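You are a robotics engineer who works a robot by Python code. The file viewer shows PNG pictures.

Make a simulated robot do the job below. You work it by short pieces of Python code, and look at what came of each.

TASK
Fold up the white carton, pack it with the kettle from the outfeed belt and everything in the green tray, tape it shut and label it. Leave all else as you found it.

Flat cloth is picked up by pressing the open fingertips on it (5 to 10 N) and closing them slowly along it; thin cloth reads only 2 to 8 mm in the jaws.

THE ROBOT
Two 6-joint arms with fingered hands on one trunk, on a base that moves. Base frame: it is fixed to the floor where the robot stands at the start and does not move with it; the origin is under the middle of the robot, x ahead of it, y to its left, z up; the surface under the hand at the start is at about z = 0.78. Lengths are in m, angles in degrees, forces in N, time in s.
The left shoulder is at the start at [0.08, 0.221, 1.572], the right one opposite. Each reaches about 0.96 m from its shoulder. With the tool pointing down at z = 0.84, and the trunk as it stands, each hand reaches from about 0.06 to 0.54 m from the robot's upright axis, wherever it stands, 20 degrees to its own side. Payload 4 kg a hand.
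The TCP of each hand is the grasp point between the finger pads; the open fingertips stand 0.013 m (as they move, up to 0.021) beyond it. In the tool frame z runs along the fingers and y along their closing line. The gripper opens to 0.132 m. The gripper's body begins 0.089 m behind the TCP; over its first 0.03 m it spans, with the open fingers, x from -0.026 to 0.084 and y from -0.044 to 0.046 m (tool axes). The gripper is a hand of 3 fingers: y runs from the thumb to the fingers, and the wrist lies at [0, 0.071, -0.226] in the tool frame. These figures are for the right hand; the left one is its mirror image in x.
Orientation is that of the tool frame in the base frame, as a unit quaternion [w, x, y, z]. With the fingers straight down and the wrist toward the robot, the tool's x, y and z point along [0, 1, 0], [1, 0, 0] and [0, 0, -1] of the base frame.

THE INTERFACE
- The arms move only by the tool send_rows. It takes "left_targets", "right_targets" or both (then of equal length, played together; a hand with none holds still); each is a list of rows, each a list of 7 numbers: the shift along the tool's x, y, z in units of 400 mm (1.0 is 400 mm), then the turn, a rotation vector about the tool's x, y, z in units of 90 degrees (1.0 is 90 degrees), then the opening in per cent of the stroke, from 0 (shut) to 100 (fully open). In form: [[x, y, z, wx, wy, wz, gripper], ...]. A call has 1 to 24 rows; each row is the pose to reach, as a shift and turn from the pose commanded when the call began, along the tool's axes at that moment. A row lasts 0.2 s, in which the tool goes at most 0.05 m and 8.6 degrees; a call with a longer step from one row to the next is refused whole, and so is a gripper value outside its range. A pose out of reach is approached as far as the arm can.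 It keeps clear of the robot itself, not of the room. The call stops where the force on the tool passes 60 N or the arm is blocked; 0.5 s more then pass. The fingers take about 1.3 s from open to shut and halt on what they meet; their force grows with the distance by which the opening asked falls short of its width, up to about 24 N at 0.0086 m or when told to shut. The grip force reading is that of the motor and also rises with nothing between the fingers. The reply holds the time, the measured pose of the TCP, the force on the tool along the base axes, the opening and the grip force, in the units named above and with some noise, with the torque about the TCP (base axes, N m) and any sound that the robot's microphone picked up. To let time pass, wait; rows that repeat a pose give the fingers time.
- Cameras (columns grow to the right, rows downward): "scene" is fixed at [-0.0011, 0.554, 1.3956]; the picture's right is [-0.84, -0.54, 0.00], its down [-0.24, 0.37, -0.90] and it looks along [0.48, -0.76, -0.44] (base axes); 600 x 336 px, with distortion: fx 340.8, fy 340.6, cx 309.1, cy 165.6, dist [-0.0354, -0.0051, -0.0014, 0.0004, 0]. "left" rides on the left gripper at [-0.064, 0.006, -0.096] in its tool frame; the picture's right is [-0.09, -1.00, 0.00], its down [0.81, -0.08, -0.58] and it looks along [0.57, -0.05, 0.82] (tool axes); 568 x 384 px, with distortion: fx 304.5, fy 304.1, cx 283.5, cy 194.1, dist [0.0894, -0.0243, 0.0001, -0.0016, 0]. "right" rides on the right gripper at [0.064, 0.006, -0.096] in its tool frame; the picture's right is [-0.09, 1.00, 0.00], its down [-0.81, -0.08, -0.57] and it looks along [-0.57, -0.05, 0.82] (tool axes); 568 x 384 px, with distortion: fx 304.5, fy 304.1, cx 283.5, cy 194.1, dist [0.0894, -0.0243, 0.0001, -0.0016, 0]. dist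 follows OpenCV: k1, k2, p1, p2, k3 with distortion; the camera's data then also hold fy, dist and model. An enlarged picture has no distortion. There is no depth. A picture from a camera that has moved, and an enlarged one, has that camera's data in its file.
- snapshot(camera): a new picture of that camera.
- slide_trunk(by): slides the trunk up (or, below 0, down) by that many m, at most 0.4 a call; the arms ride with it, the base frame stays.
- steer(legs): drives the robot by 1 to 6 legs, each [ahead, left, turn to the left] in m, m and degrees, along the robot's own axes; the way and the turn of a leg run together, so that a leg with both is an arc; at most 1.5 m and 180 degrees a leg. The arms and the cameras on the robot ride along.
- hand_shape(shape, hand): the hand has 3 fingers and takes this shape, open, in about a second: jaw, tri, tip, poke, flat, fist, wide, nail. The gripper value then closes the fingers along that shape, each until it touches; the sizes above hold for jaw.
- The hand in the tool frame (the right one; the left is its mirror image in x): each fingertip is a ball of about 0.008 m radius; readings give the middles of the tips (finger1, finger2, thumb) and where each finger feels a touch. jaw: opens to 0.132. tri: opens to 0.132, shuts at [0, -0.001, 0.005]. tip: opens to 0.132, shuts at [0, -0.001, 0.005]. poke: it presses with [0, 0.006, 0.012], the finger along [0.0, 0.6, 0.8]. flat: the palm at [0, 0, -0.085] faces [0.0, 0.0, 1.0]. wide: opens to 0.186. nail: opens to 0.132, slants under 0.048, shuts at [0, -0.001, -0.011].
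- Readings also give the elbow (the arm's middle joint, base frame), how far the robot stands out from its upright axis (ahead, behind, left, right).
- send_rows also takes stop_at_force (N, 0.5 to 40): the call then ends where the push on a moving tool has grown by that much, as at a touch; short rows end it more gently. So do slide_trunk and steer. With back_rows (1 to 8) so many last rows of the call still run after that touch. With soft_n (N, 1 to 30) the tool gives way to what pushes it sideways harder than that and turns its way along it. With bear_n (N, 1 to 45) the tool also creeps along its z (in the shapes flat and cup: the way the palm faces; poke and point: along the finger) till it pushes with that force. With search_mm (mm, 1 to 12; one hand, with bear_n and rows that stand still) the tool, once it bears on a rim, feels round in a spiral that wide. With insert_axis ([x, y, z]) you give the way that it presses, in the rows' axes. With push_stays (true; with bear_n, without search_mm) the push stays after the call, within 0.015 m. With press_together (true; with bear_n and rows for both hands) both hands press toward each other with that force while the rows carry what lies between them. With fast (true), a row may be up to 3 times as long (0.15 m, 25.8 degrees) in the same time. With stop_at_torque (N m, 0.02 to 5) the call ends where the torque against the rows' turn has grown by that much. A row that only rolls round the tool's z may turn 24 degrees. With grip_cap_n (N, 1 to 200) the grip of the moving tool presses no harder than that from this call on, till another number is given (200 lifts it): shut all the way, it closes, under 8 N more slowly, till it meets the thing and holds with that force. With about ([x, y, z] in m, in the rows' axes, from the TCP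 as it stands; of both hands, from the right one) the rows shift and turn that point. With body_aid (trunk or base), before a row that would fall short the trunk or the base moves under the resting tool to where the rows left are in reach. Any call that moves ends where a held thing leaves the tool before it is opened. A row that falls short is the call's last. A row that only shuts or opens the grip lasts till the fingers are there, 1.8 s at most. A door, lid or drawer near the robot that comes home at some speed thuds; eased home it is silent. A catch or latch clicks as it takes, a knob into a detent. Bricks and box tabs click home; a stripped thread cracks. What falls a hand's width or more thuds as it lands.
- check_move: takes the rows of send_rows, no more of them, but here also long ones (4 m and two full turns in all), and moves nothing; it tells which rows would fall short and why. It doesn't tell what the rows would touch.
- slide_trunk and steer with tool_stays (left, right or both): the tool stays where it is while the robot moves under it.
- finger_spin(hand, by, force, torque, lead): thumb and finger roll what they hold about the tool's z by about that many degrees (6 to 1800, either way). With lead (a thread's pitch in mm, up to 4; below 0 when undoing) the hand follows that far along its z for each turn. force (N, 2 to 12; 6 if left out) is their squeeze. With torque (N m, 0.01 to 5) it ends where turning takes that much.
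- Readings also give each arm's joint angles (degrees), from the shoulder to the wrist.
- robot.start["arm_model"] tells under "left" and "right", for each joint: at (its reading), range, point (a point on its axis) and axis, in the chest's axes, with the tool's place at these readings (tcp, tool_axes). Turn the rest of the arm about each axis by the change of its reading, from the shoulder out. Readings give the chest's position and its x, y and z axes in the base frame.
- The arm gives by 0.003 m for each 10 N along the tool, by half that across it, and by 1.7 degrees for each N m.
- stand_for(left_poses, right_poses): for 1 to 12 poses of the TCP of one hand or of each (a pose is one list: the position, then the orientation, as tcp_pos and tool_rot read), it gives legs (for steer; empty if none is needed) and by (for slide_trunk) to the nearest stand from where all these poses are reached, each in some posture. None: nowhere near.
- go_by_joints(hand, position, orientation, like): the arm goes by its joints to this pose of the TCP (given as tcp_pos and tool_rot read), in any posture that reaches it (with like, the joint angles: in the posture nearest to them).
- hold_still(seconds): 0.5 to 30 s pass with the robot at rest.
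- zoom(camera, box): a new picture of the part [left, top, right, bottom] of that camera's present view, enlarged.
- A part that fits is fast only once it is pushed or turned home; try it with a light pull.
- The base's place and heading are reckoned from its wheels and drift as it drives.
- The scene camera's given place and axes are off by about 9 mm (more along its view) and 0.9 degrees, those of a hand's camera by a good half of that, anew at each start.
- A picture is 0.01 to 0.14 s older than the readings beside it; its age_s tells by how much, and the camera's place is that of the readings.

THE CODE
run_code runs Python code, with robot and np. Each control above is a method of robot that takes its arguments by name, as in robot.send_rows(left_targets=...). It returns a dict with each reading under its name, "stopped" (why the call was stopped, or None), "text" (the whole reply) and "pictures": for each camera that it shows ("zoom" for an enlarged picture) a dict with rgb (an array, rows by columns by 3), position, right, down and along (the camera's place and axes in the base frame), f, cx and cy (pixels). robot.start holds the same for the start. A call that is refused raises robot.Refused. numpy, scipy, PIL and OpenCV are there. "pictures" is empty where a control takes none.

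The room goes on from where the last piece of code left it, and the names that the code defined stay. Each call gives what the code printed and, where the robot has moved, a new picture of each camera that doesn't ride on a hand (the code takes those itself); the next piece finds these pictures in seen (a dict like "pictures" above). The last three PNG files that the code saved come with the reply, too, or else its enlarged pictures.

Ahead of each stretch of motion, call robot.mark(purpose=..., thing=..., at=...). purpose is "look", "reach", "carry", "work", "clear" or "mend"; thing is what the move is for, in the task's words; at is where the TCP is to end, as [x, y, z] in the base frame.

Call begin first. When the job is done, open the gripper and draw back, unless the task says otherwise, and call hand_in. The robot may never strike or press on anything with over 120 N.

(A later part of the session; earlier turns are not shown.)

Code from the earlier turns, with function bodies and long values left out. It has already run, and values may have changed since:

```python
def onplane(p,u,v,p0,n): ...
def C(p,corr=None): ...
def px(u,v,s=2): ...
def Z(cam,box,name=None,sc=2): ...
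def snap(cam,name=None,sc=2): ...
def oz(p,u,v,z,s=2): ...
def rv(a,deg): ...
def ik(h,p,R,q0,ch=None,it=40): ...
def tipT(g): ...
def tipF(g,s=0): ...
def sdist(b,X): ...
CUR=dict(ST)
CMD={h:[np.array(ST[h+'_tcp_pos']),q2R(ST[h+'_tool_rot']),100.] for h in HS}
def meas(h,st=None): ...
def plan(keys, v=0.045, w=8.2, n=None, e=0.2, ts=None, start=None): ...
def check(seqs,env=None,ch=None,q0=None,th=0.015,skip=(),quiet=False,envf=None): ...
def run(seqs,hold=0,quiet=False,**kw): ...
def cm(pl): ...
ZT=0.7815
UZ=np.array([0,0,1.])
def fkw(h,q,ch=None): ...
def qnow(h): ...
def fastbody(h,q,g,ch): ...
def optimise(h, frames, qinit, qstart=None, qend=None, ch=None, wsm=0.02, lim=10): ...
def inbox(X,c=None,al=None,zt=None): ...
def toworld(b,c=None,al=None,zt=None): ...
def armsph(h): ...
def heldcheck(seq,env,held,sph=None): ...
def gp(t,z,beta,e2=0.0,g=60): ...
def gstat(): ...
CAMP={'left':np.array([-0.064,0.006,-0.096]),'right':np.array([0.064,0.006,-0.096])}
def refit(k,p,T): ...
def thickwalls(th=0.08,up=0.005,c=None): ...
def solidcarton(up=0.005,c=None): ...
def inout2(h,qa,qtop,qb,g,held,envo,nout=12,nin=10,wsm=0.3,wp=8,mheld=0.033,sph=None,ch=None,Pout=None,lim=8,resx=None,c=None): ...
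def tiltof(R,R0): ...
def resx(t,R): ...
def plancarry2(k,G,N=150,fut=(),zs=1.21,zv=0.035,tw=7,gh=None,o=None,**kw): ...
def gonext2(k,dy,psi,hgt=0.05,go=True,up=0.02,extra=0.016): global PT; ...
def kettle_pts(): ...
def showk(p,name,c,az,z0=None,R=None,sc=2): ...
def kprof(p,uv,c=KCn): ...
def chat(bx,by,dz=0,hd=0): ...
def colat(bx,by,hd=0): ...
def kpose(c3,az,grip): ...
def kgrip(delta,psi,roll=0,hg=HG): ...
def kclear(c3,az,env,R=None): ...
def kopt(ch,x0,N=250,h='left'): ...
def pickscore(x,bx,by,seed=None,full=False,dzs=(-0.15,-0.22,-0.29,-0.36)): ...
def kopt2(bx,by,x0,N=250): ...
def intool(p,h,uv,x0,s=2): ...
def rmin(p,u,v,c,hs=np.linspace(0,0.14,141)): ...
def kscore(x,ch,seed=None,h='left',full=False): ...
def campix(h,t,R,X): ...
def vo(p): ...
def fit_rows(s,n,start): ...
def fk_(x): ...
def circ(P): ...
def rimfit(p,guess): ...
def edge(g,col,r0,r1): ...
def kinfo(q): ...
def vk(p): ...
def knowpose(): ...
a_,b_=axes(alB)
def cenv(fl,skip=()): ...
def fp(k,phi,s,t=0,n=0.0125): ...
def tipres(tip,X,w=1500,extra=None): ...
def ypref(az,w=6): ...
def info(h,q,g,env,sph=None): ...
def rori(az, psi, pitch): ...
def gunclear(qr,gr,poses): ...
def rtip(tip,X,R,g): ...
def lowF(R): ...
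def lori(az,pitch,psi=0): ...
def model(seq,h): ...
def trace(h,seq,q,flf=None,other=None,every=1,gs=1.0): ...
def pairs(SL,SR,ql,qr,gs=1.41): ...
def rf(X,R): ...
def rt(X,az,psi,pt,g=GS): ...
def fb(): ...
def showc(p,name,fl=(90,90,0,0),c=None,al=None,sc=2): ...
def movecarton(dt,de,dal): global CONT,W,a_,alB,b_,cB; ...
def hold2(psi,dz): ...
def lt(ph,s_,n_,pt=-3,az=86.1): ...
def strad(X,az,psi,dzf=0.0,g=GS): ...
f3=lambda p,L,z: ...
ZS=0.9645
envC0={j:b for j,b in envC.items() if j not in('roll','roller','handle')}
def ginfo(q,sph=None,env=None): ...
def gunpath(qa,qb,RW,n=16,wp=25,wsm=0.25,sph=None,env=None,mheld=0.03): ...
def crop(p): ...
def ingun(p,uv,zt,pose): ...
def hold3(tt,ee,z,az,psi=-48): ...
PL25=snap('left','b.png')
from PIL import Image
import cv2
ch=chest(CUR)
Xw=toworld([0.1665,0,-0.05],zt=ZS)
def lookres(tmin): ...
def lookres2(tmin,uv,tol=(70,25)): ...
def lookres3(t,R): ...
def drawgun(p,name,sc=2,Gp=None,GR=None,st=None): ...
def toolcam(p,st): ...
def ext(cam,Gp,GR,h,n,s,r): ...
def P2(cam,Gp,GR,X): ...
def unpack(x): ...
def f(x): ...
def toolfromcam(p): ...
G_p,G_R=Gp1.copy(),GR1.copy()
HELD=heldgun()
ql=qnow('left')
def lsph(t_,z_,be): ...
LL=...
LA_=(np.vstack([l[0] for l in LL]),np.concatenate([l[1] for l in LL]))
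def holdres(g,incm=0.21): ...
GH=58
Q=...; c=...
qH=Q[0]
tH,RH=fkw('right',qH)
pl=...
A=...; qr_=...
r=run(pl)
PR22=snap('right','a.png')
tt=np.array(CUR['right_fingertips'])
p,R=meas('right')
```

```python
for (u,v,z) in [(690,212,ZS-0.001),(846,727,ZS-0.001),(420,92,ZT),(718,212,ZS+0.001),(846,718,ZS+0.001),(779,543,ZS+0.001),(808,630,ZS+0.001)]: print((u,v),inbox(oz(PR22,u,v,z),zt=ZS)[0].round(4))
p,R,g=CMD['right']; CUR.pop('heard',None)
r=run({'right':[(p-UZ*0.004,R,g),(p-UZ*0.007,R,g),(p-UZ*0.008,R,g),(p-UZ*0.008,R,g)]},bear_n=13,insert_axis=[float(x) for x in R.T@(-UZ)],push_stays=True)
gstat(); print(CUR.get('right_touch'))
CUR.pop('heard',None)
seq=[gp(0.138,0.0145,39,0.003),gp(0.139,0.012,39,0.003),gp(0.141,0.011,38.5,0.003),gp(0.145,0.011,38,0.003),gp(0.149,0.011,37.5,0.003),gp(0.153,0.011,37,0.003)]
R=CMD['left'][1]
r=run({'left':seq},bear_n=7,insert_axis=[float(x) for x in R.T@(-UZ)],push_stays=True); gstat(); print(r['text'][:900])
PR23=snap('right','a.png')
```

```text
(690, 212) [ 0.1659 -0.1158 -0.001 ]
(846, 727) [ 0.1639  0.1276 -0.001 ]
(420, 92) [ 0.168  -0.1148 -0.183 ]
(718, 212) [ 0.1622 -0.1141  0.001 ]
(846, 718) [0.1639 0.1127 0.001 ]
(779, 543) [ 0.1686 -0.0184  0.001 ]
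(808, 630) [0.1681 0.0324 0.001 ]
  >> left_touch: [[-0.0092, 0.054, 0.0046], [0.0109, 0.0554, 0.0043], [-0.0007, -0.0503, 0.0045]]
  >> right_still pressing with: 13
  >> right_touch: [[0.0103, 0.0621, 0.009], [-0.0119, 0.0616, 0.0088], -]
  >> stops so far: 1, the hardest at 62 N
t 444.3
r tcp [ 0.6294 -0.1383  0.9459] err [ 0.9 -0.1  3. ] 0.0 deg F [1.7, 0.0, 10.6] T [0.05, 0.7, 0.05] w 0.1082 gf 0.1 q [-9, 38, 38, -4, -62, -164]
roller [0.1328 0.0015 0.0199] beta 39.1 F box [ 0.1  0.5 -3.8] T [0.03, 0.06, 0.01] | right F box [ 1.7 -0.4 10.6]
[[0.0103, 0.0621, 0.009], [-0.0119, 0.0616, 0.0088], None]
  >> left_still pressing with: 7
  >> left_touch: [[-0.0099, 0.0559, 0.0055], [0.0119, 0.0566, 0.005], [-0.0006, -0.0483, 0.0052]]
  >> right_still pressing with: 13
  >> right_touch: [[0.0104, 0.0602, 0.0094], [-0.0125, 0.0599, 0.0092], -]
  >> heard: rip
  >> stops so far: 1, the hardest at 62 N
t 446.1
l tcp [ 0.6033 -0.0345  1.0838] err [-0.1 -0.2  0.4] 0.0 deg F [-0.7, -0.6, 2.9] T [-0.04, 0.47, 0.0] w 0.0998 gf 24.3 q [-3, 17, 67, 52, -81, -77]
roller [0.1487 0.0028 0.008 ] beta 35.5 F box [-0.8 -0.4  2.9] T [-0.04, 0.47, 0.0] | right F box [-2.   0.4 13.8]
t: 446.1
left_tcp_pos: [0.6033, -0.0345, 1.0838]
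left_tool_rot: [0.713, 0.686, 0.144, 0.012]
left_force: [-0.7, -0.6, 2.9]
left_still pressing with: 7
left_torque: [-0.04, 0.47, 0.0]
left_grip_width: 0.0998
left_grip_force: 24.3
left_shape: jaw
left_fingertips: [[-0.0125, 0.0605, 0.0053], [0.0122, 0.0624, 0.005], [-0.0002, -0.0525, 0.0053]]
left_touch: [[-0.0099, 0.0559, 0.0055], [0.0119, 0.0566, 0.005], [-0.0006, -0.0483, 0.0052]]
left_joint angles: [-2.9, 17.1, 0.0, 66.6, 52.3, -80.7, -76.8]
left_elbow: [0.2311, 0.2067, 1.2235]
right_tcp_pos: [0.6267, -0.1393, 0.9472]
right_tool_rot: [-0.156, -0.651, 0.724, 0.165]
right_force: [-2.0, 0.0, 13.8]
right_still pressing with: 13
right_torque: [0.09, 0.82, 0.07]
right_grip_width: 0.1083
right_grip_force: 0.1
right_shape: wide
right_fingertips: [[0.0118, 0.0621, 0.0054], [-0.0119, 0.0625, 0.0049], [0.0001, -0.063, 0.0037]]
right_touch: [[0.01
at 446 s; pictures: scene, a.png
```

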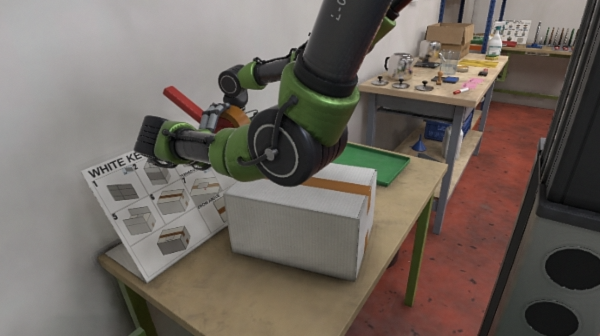

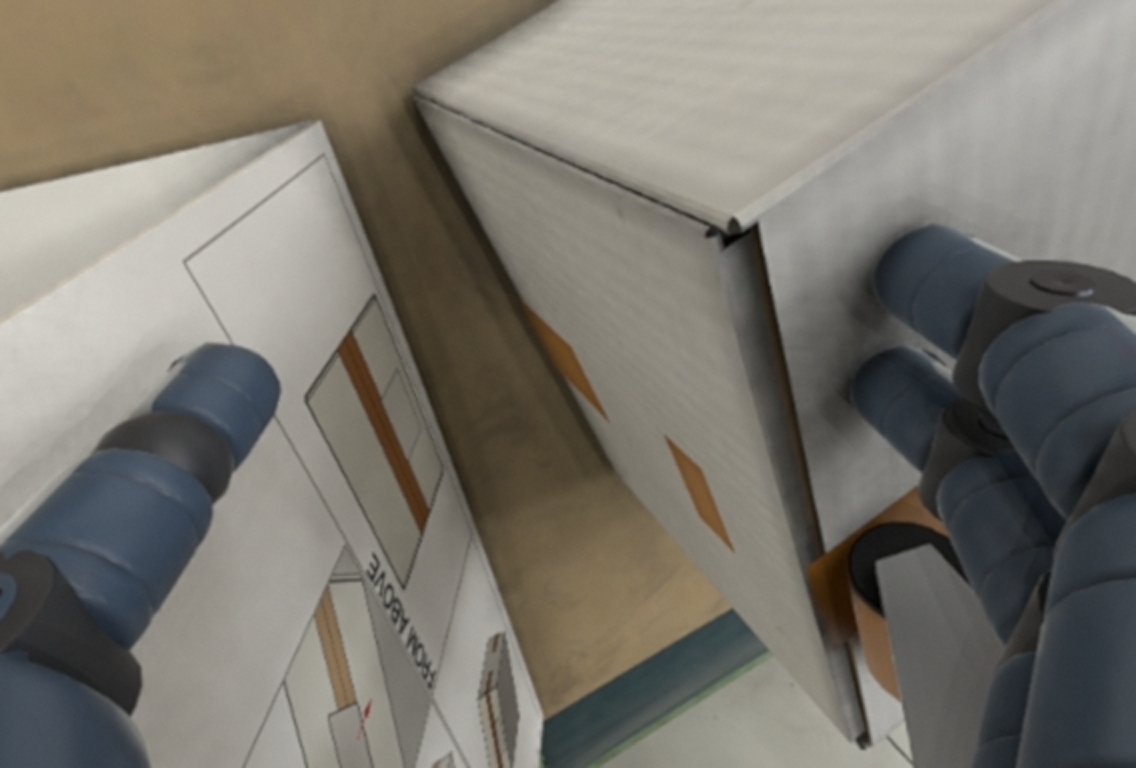

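```python
def gcmd():
    p,R,_=CMD['left']; Rw=R@G_R; return inbox(p+R@G_p,zt=ZS)[0],np.degrees(np.arctan2(Rw[2,0],Rw[:,0]@a_))
def grel(t,z,be,e2=None):
    # roller to (t,z) and tilt be, by turning the commanded pose about the carton's cross axis only
    (t0,e0,z0),b0=gcmd(); R=rv(-b_,be-b0)@CMD['left'][1]; return toworld([t,e0 if e2 is None else e2,z],zt=ZS)-R@G_p,R,60
print(gcmd())
seq=[grel(0.155,0.0076,35.3),grel(0.1597,0.0076,35)]+[grel(0.1597+0.011*np.sin(x),-0.0034+0.011*np.cos(x),34.5) for x in np.radians([25,48,70,90])]+[grel(0.1707,-0.010,34.5),grel(0.1707,-0.016,34.5)]
Rw=seq[-1][1]@G_R; print(np.degrees(np.arctan2(Rw[2,0],Rw[:,0]@a_))); heldcheck(seq,{k:envC0[k] for k in ('wall','sheet')},HELD)
CUR.pop('heard',None); r=run({'left':seq}); gstat()
PR24=snap('right','a.png')
```

```text
(array([0.1488, 0.0029, 0.0076]), np.float64(35.482727544701476))
34.5
held {'wall': (0.039, 5), 'sheet': (0.059, 7)}
  >> left_touch: [[-0.0101, 0.0563, 0.0047], [0.0106, 0.058, 0.0056], [0.0001, -0.0467, 0.0047]]
  >> right_still pressing with: 13
  >> right_touch: [[0.0115, 0.0589, 0.0102], [-0.0116, 0.0585, 0.0099], -]
  >> heard: rip
  >> stops so far: 1, the hardest at 62 N
t 448.3
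l tcp [ 0.6314 -0.0291  1.063 ] err [4.7 0.2 4. ] 0.9 deg F [6.5, 1.4, 8.3] T [0.23, 0.21, -0.06] w 0.1014 gf 23.6 q [-2, 23, 54, 53, -77, -83]
roller [ 0.177   0.0024 -0.0127] beta 35.3 F box [ 6.6 -0.   8.3] T [0.23, 0.21, -0.06] | right F box [-3.1  0.4 13.8]
at 448 s; pictures: scene, a.png
```

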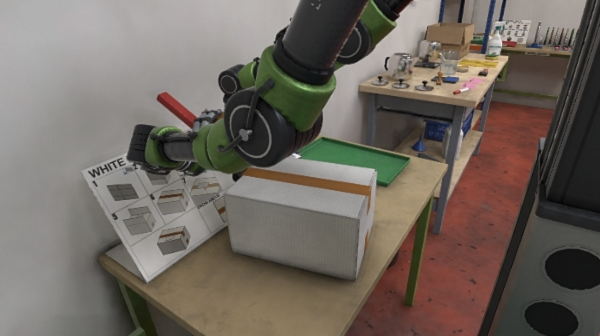

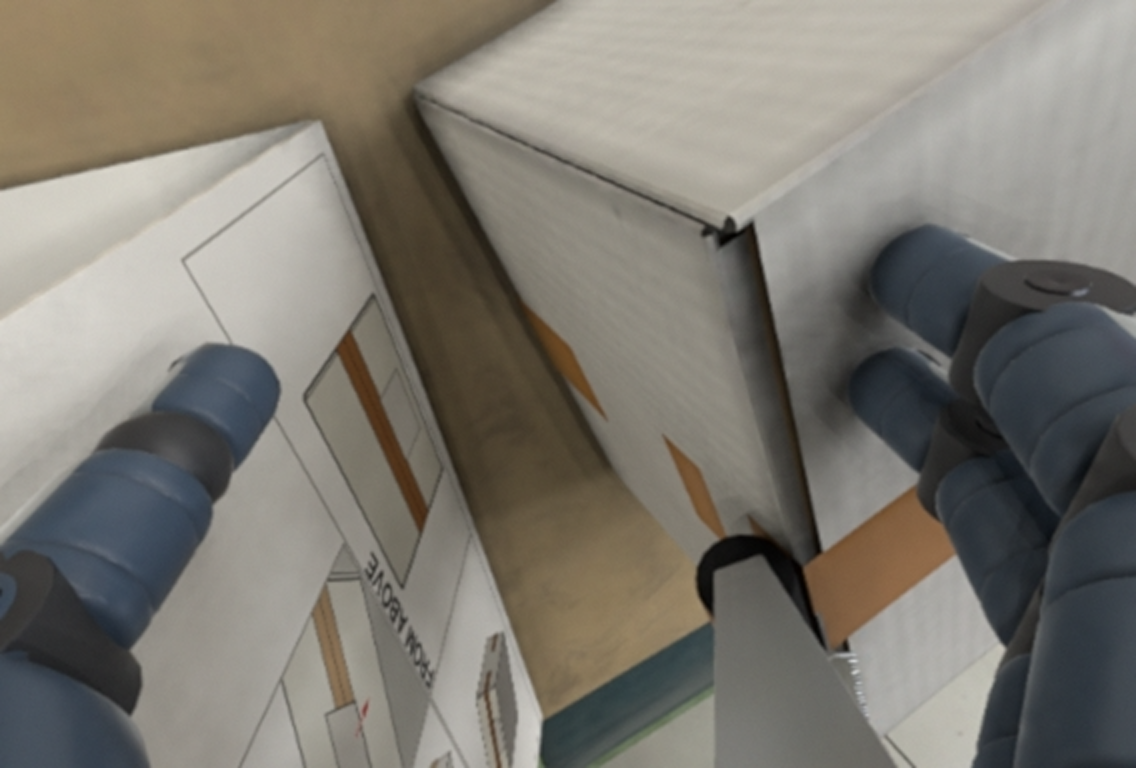

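```python
ZR2=Z('right',[320,230,480,338],None); drawgun(ZR2,'a.png'); PL29=snap('left',None); drawgun(PL29,'b.png')
def one2(p,u,v,e2): return inbox(onplane(C(p),*px(u,v),toworld([0,e2,0],zt=ZS),b_),zt=ZS)[0].round(4)
print(one2(PR24,745,578,-0.023),one2(PR24,762,555,-0.026),one2(PR24,716,568,-0.026),one2(PR24,840,654,-0.022),one2(PR24,749,514,-0.022))
print(one2(PR23,895,565,-0.023),one2(PR23,928,545,-0.026),one2(PR23,878,562,-0.026))
```

```text
[ 0.1826 -0.023  -0.0031] [ 0.1762 -0.026  -0.0036] [ 0.1869 -0.026  -0.008 ] [ 0.1784 -0.022   0.0217] [ 0.1698 -0.022  -0.0169]
[ 0.1554 -0.023   0.0145] [ 0.148  -0.026   0.0165] [ 0.1586 -0.026   0.0131]
at 448 s; pictures: a.png, b.png
```

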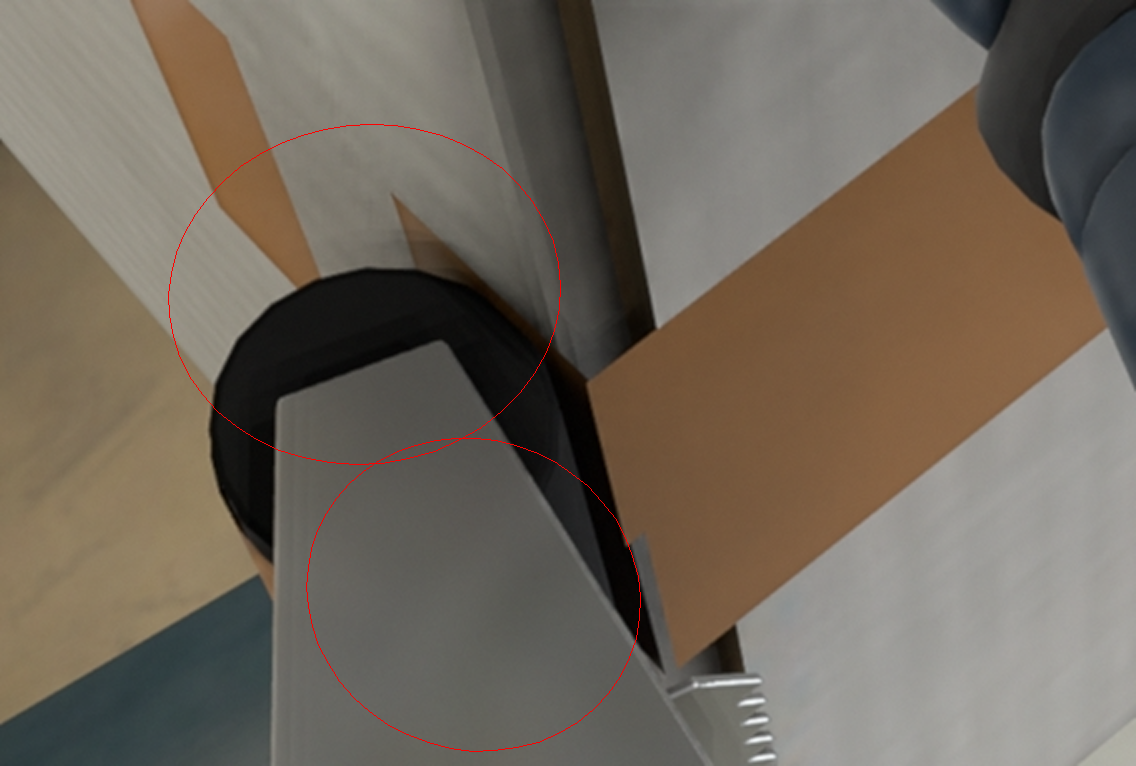

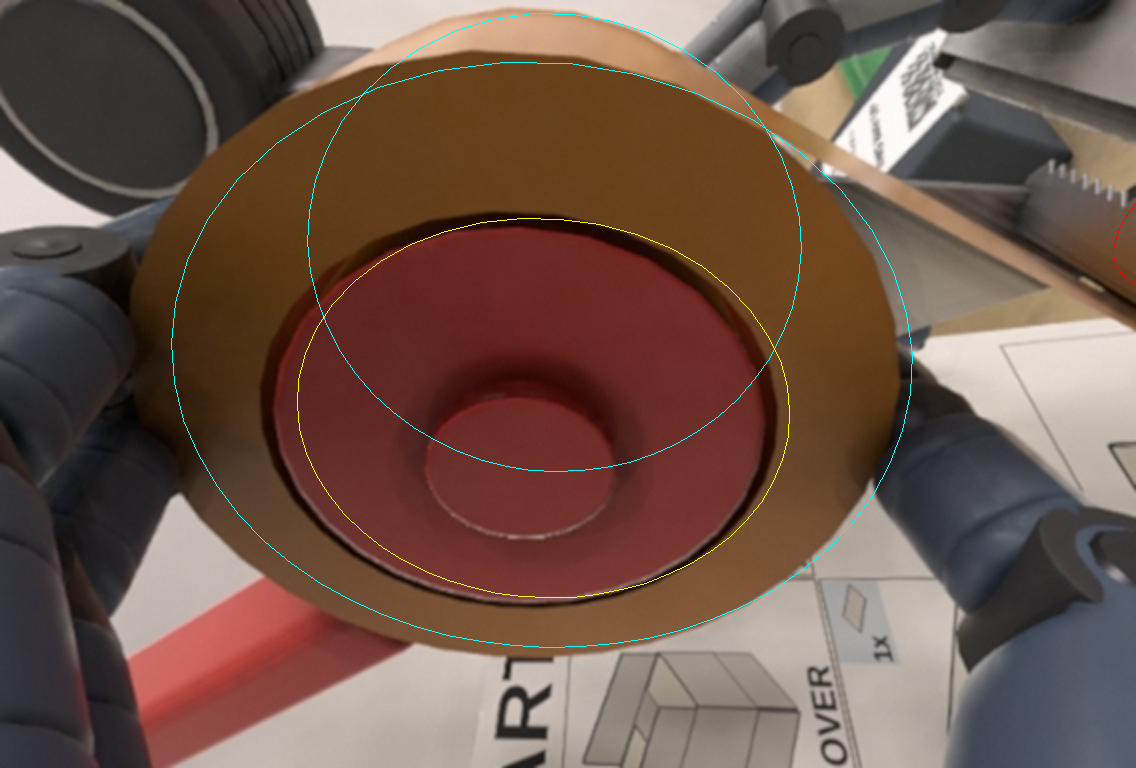

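```python
seq=[grel(0.173,-0.017,34.5),grel(0.1735,-0.021,34.5),grel(0.1735,-0.027,34.5)]
CUR.pop('heard',None); r=run({'left':seq}); gstat()
PR25=snap('right','a.png')
print(one2(PR25,715,560,-0.017))
```

```text
>> left_touch: [[-0.0102, 0.0614, 0.0033], [0.011, 0.0627, 0.0039], [0.0014, -0.0418, 0.0051]]
  >> right_still pressing with: 13
  >> right_touch: [[0.0111, 0.0595, 0.0101], [-0.0116, 0.0584, 0.0093], -]
  >> stops so far: 1, the hardest at 62 N
t 449.5
l tcp [ 0.6355 -0.0289  1.0547] err [ 6.1 -0.2  6.7] 0.5 deg F [6.4, 0.9, 21.2] T [0.32, 1.03, -0.12] w 0.0973 gf 24.4 q [-2, 25, 49, 54, -77, -84]
roller [ 0.1787  0.0021 -0.02  ] beta 34.1 F box [ 6.4 -0.5 21.2] T [0.32, 1.03, -0.12] | right F box [-2.9  0.3 13. ]
[ 0.1828 -0.017  -0.0154]
at 449 s; pictures: scene, a.png
```

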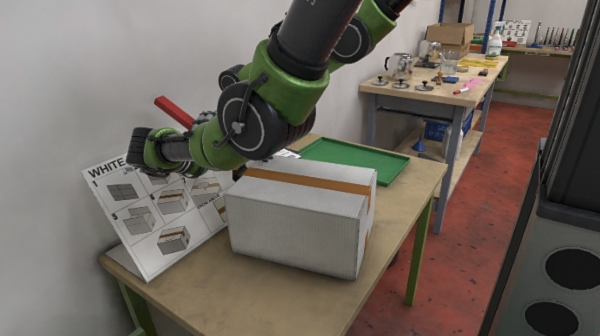

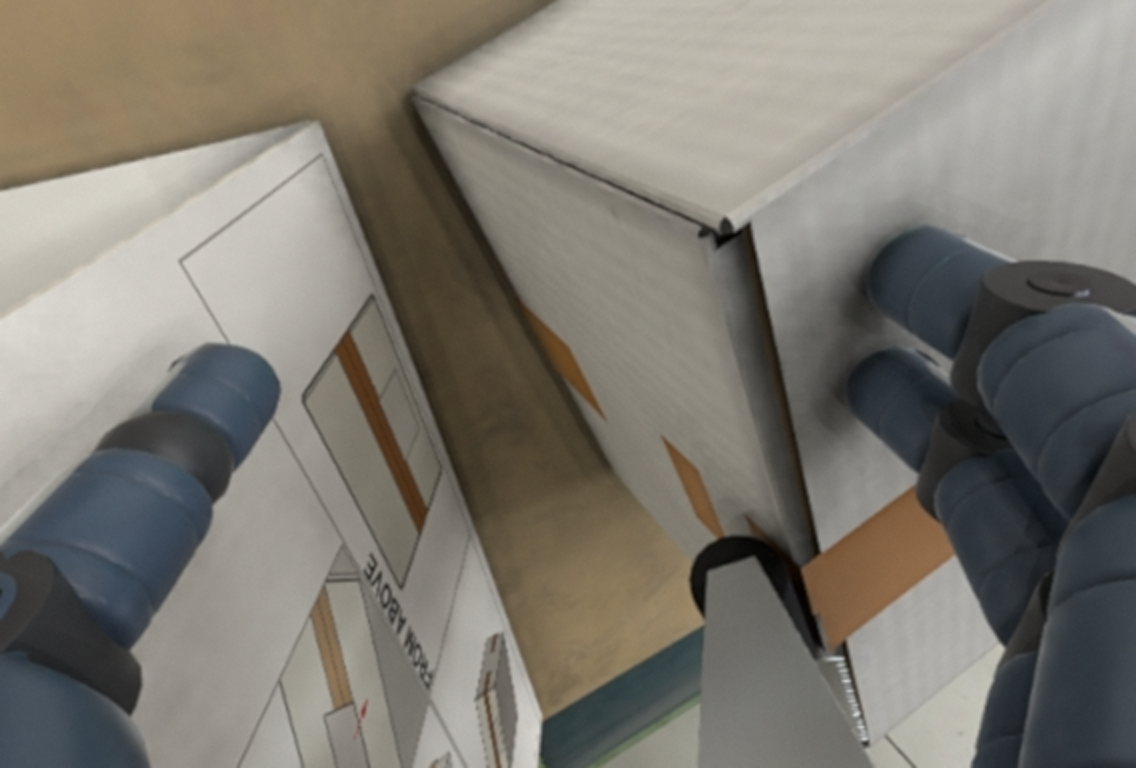

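```python
seq=[grel(0.175,-0.017,34.5),grel(0.178,-0.008,34.5),grel(0.184,-0.006,34.5),grel(0.1865,-0.010,34.5)]
CUR.pop('heard',None); r=run({'left':seq}); gstat()
PR26=snap('right','a.png'); PL30=snap('left',None); drawgun(PL30,'b.png')
heldcheck([grel(0.1865,-0.03,34.5)],{k:envC0[k] for k in ('wall','sheet')},HELD)
```

```text
>> left_touch: [[-0.0098, 0.0547, 0.0061], [0.0111, 0.0573, 0.0052], [0.0003, -0.0478, 0.005]]
  >> right_still pressing with: 13
  >> right_touch: [[0.0119, 0.0597, 0.0094], [-0.0121, 0.0604, 0.01], -]
  >> stops so far: 1, the hardest at 62 N
t 451.7
l tcp [ 0.6445 -0.0251  1.063 ] err [ 2.4  0.9 -2. ] 0.7 deg F [0.2, -0.6, -3.5] T [0.02, 0.07, 0.01] w 0.1006 gf 23.9 q [-2, 26, 49, 54, -77, -84]
roller [ 0.1903  0.0031 -0.0125] beta 35.1 F box [ 0.1 -0.6 -3.5] T [0.02, 0.07, 0.01] | right F box [-2.2 -0.4 12.1]
held {'wall': (0.024, 0), 'sheet': (0.039, 0)}
at 452 s; pictures: scene, a.png, b.png
```

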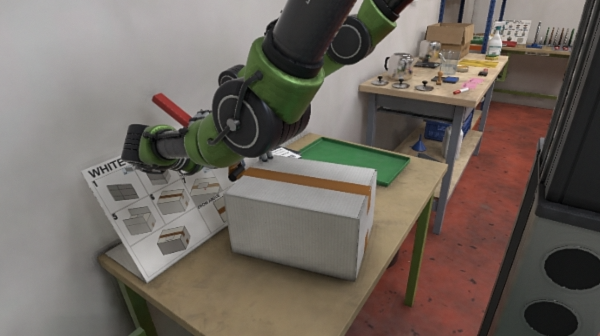

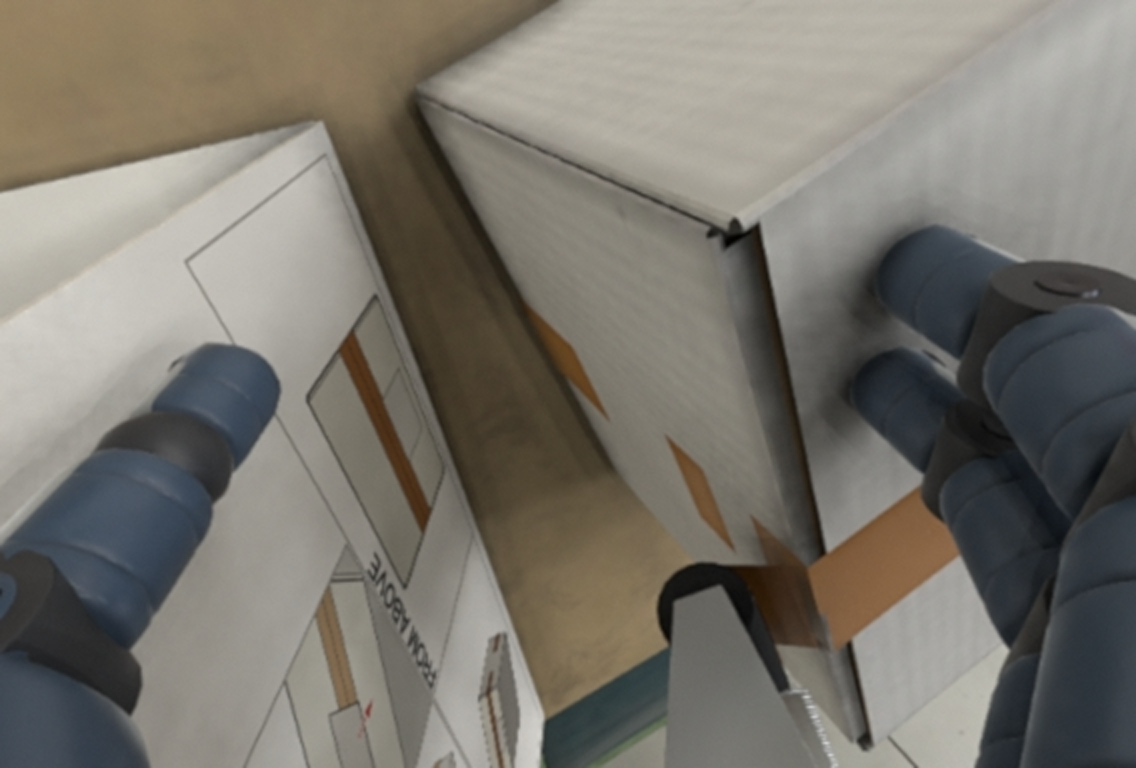

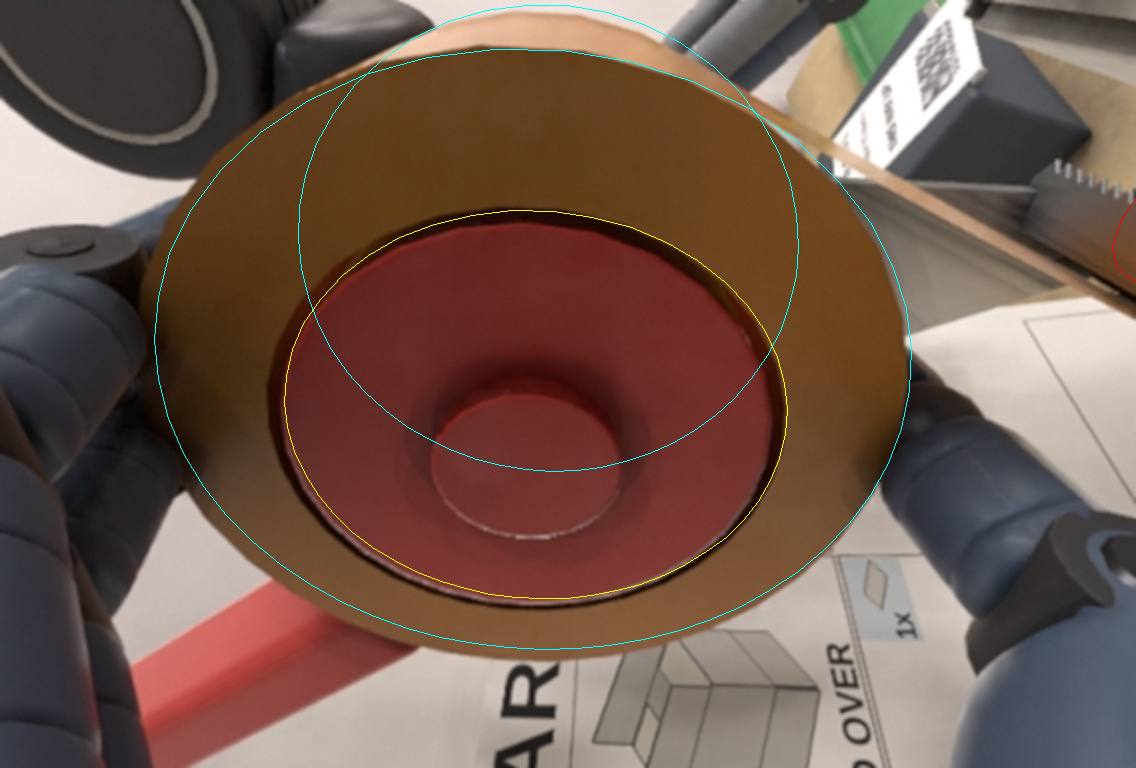

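```python
seq=[grel(0.185,-0.016,34.5),grel(0.180,-0.021,34.5),grel(0.175,-0.023,34.5)]
CUR.pop('heard',None); r=run({'left':seq}); gstat()
if not r['stopped'] and CUR['left_force'][2]<2:
    R=CMD['left'][1]
    seq=[grel(0.172,-0.024,34.5),grel(0.1705,-0.026,34.5),grel(0.1705,-0.030,34.5),grel(0.1705,-0.035,35),grel(0.1705,-0.040,35.5),grel(0.1705,-0.045,36),grel(0.1705,-0.050,36.5),grel(0.1705,-0.054,37)]
    heldcheck(seq,{k:envC0[k] for k in ('wall','sheet')},HELD); CUR.pop('heard',None)
    try: r=run({'left':seq},bear_n=7,insert_axis=[float(x) for x in R.T@(-a_)],stop_at_force=18)
    except robot.Refused as e: print('refused',e)
    gstat()
PR27=snap('right','a.png')
```

```text
>> left_touch: [[-0.0101, 0.0546, 0.0058], [0.0106, 0.0571, 0.0043], [-0.0009, -0.0474, 0.005]]
  >> right_still pressing with: 13
  >> right_touch: [[0.0108, 0.0589, 0.0103], [-0.0113, 0.0605, 0.0097], -]
  >> stops so far: 1, the hardest at 62 N
t 452.9
l tcp [ 0.633  -0.0291  1.0499] err [ 2.1 -0.7 -2.1] 0.7 deg F [0.4, 0.1, -3.5] T [-0.01, 0.05, -0.02] w 0.1006 gf 23.7 q [-2, 25, 49, 54, -76, -85]
roller [ 0.1782  0.0016 -0.0256] beta 35.1 F box [ 0.4  0.  -3.5] T [-0.01, 0.05, -0.02] | right F box [-1.9  0.9 13.7]
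held {'wall': (0.038, 0), 'sheet': (0.04, 7)}
  >> left_touch: [[-0.0081, 0.0576, 0.0047], [0.0106, 0.0579, 0.0058], [-0.0002, -0.047, 0.0043]]
  >> right_still pressing with: 13
  >> right_touch: [[0.0109, 0.0603, 0.0108], [-0.0117, 0.0599, 0.0095], -]
  >> heard: rip, rip
  >> stops so far: 1, the hardest at 62 N
t 455.1
l tcp [ 0.6247 -0.0305  1.0203] err [ 0.6  0.1 -0.4] 0.0 deg F [4.2, 0.9, -2.9] T [0.05, -0.31, -0.02] w 0.0993 gf 24.1 q [-2, 25, 43, 55, -70, -92]
roller [ 0.1756  0.002  -0.0575] beta 38.1 F box [ 4.3 -0.  -2.9] T [0.05, -0.31, -0.02] | right F box [-2.5  0.8 13.3]
at 455 s; pictures: scene, a.png
```

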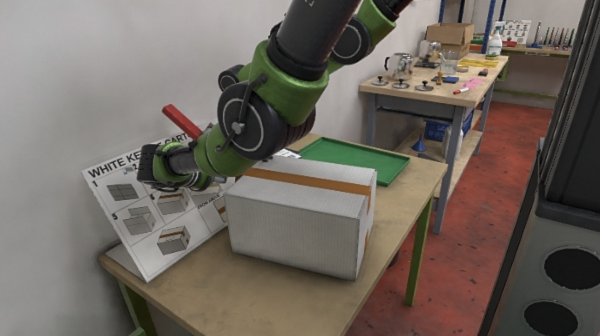

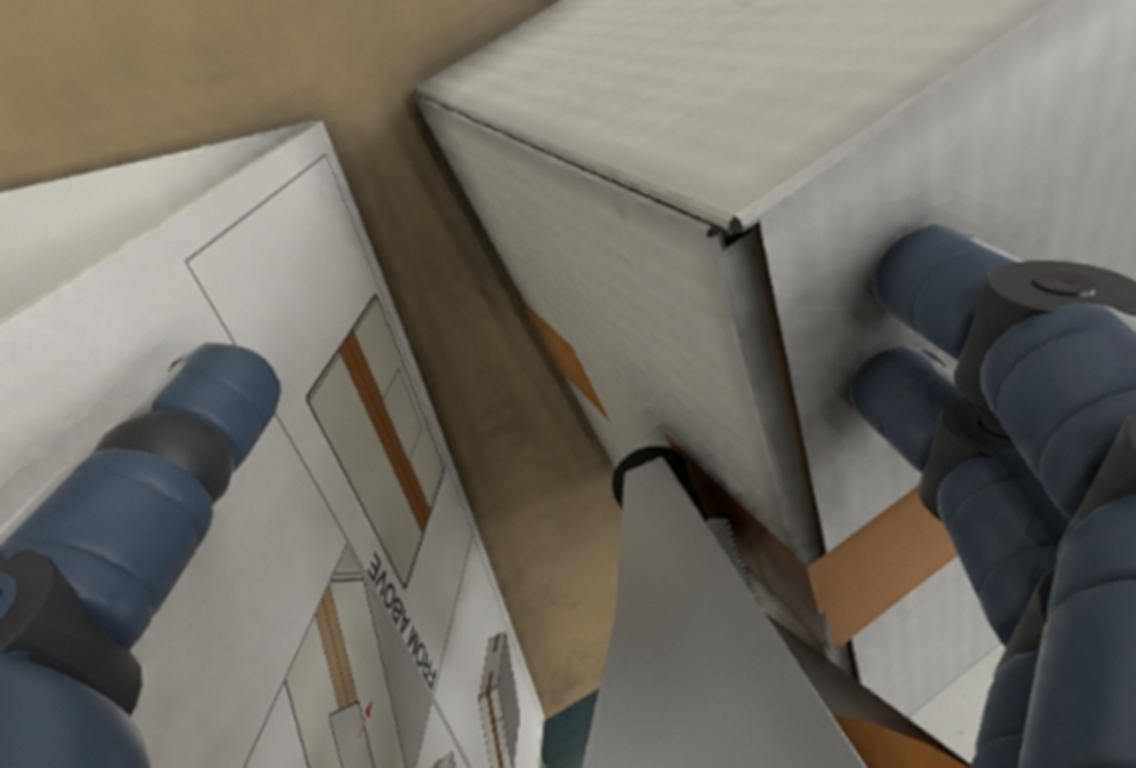

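```python
ZR3=Z('right',[310,200,440,340],'b.png',1)
print(gcmd()); (t0,e0,z0),b0=gcmd()
seq=[grel(t0+0.001,z0,42),grel(t0+0.002,z0,47),grel(t0+0.003,z0,51),grel(t0+0.004,z0,53)]
check({'left':[(p,R,80) for p,R,g in seq]},env=envC0,th=0.04)
CUR.pop('heard',None); r=run({'left':seq}); gstat()
PR28=snap('right','a.png')
```

```text
(array([ 0.1749,  0.002 , -0.0571]), np.float64(38.09808688971042))
left 4 rows; margin (np.float64(45.0), 'J4', 0) ikerr 0.0001 dq 6 end [-4, 16, 58, 54, -63, -97] {'carton': (0.017, 'thumb', 3)}
  >> left_touch: [[-0.0086, 0.0569, 0.0058], [0.0105, 0.0581, 0.0048], [-0.0001, -0.0466, 0.0051]]
  >> right_still pressing with: 13
  >> right_touch: [[0.0105, 0.0589, 0.0101], [-0.0111, 0.059, 0.0101], -]
  >> heard: snap
  >> stops so far: 1, the hardest at 62 N
t 456.3
l tcp [ 0.5987 -0.0355  1.0265] err [ 0.6  0.7 -1.1] 0.2 deg F [4.7, 0.3, -2.3] T [0.08, -0.33, 0.0] w 0.0993 gf 24.1 q [-4, 16, 59, 54, -63, -97]
roller [ 0.18    0.0027 -0.0582] beta 53.2 F box [ 4.7 -0.7 -2.3] T [0.08, -0.33, 0.0] | right F box [-2.6  1.1 14.3]
at 456 s; pictures: scene, b.png, a.png
```

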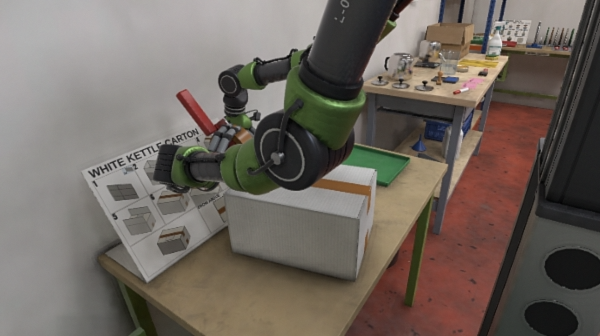

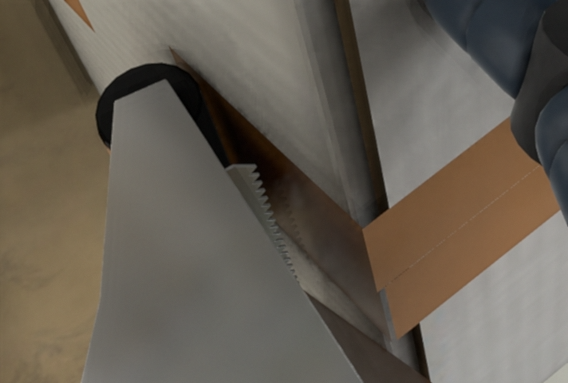

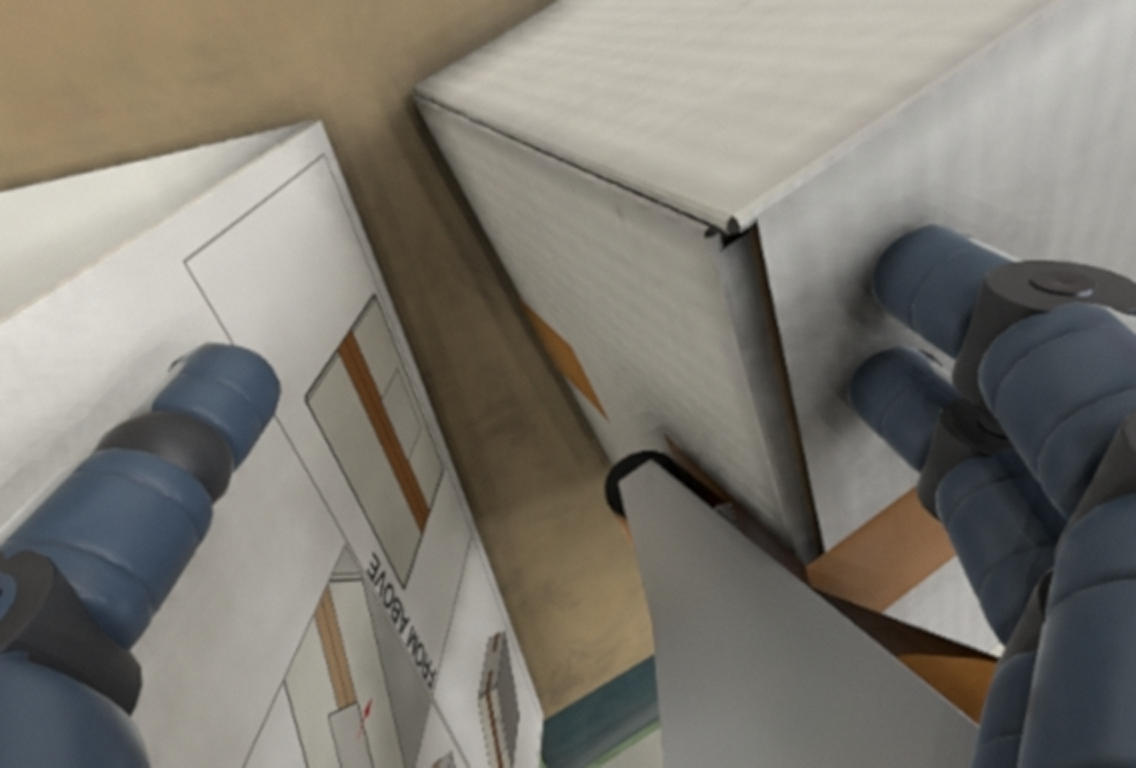

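```python
(t0,e0,z0),b0=gcmd()
seq=[grel(t0+0.008,z0+0.001,52),grel(t0+0.020,z0+0.012,52),grel(t0+0.028,z0+0.038,53),grel(t0+0.030,z0+0.070,55,0.012),grel(t0+0.026,z0+0.100,57,0.03)]
check({'left':[(p,R,80) for p,R,g in seq]},env=envC0,th=0.04); heldcheck(seq,{k:envC0[k] for k in ('wall','sheet','carton')},HELD,armsph('right'))
robot.mark(purpose='clear',thing='tape gun',at=[round(float(x),3) for x in seq[-1][0]])
CUR.pop('heard',None); r=run({'left':seq}); gstat()
PR29=snap('right','a.png'); ZR4=Z('right',[290,170,460,350],'b.png',2); PL31=snap('left','c.png')
```

```text
left 5 rows; margin (np.float64(40.1), 'J6', 4) ikerr 0.0002 dq 9 end [0, 13, 79, 49, -75, -88] {'carton': (0.026, 'thumb', 0)}
arms 0.048 ('tip/wrist', 3)
held {'wall': (0.075, 2), 'sheet': (0.086, 1), 'carton': (0.006, 0), 'arm': (0.038, 3)}
  >> left_touch: [[-0.0096, 0.0556, 0.0047], [0.0114, 0.0574, 0.0043], [0.0003, -0.0468, 0.0051]]
  >> right_still pressing with: 13
  >> right_touch: [[0.0111, 0.0594, 0.011], [-0.0116, 0.0591, 0.0113], -]
  >> stops so far: 1, the hardest at 62 N
t 457.9
l tcp [ 0.6109 -0.0047  1.1276] err [ 1.5  0.5 -0.5] 0.8 deg F [0.4, -0.6, -4.8] T [0.06, 0.04, 0.02] w 0.0992 gf 23.8 q [0, 13, 80, 50, -76, -88]
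roller [0.2049 0.03   0.0425] beta 56.3 F box [ 0.3 -0.7 -4.8] T [0.06, 0.04, 0.02] | right F box [-2.4  0.9 14.1]
at 458 s; pictures: scene, a.png, b.png, c.png
```

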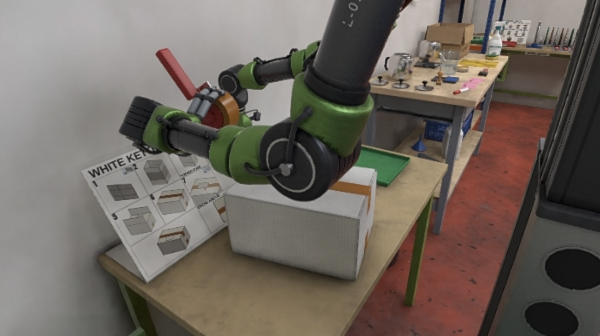

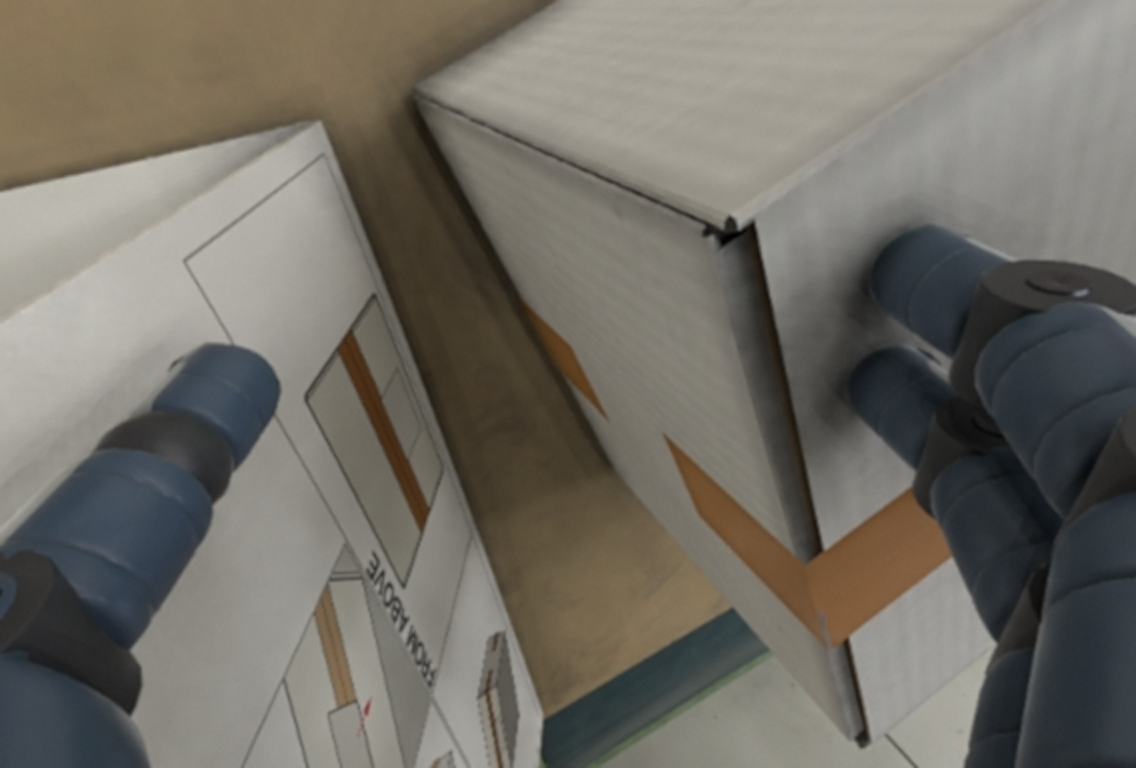

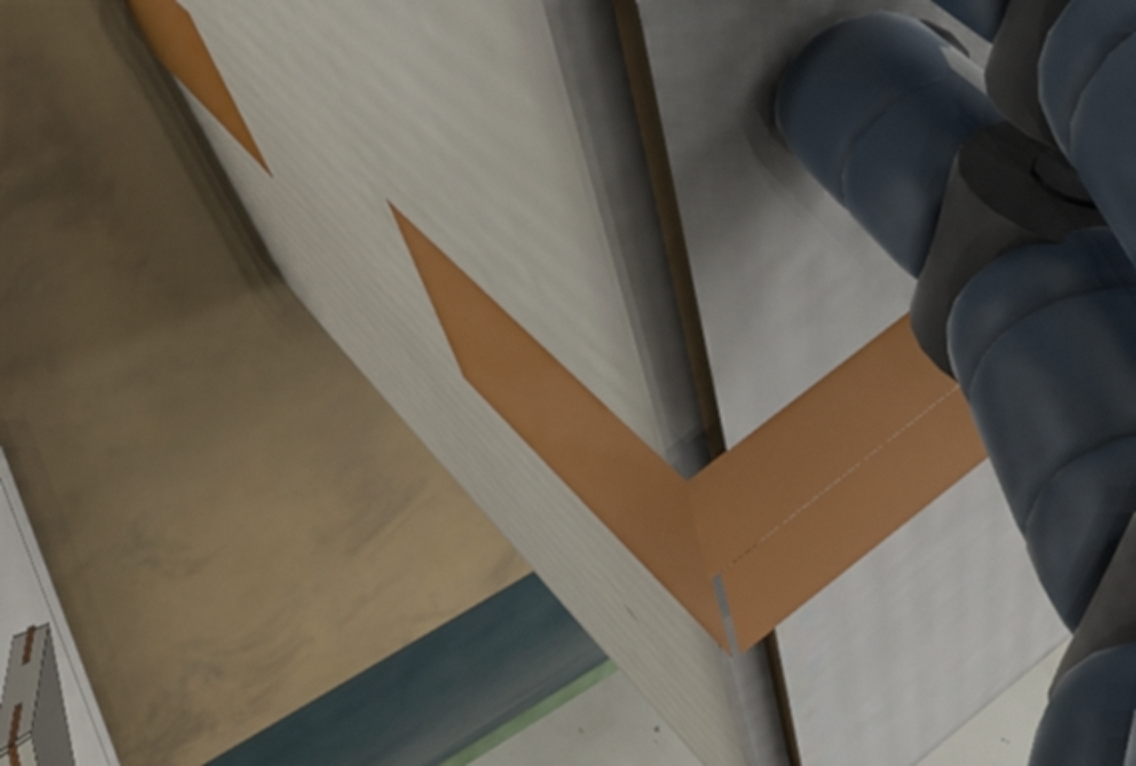

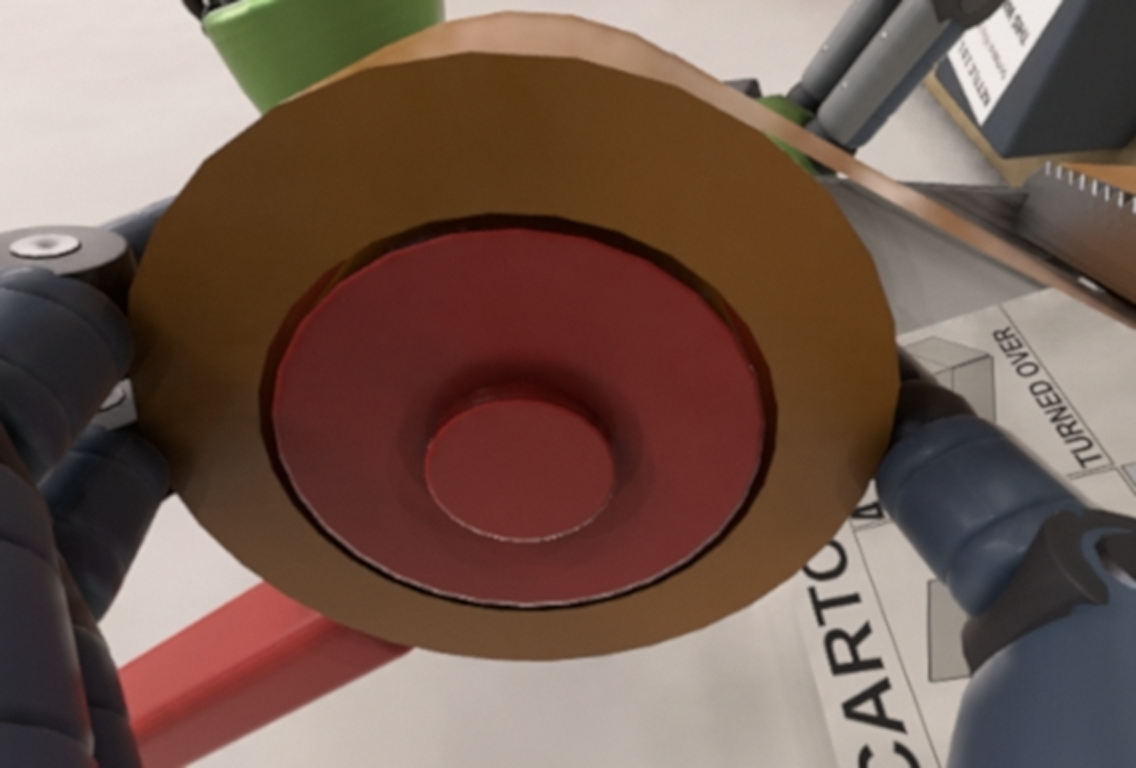

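```python
ZS2=Z('right',[130,135,270,300],'a.png',2)
def crop2(p,box,sc=5): 
    return cv2.resize(p['rgb'][box[1]:box[3],box[0]:box[2]],None,fx=sc,fy=sc,interpolation=cv2.INTER_CUBIC)
B_=[395,0,568,110]
ims=[crop2(p,B_,4) for p in (PL25,PL29,PL30,PL31)]
Image.fromarray(np.vstack([np.hstack(ims[:2]),np.hstack(ims[2:])])).save('b.png')
SC=snap('scene'); ZSC=Z('scene',[250,120,420,215],'c.png',2)
```

```text
at 458 s; pictures: a.png, b.png, c.png
```

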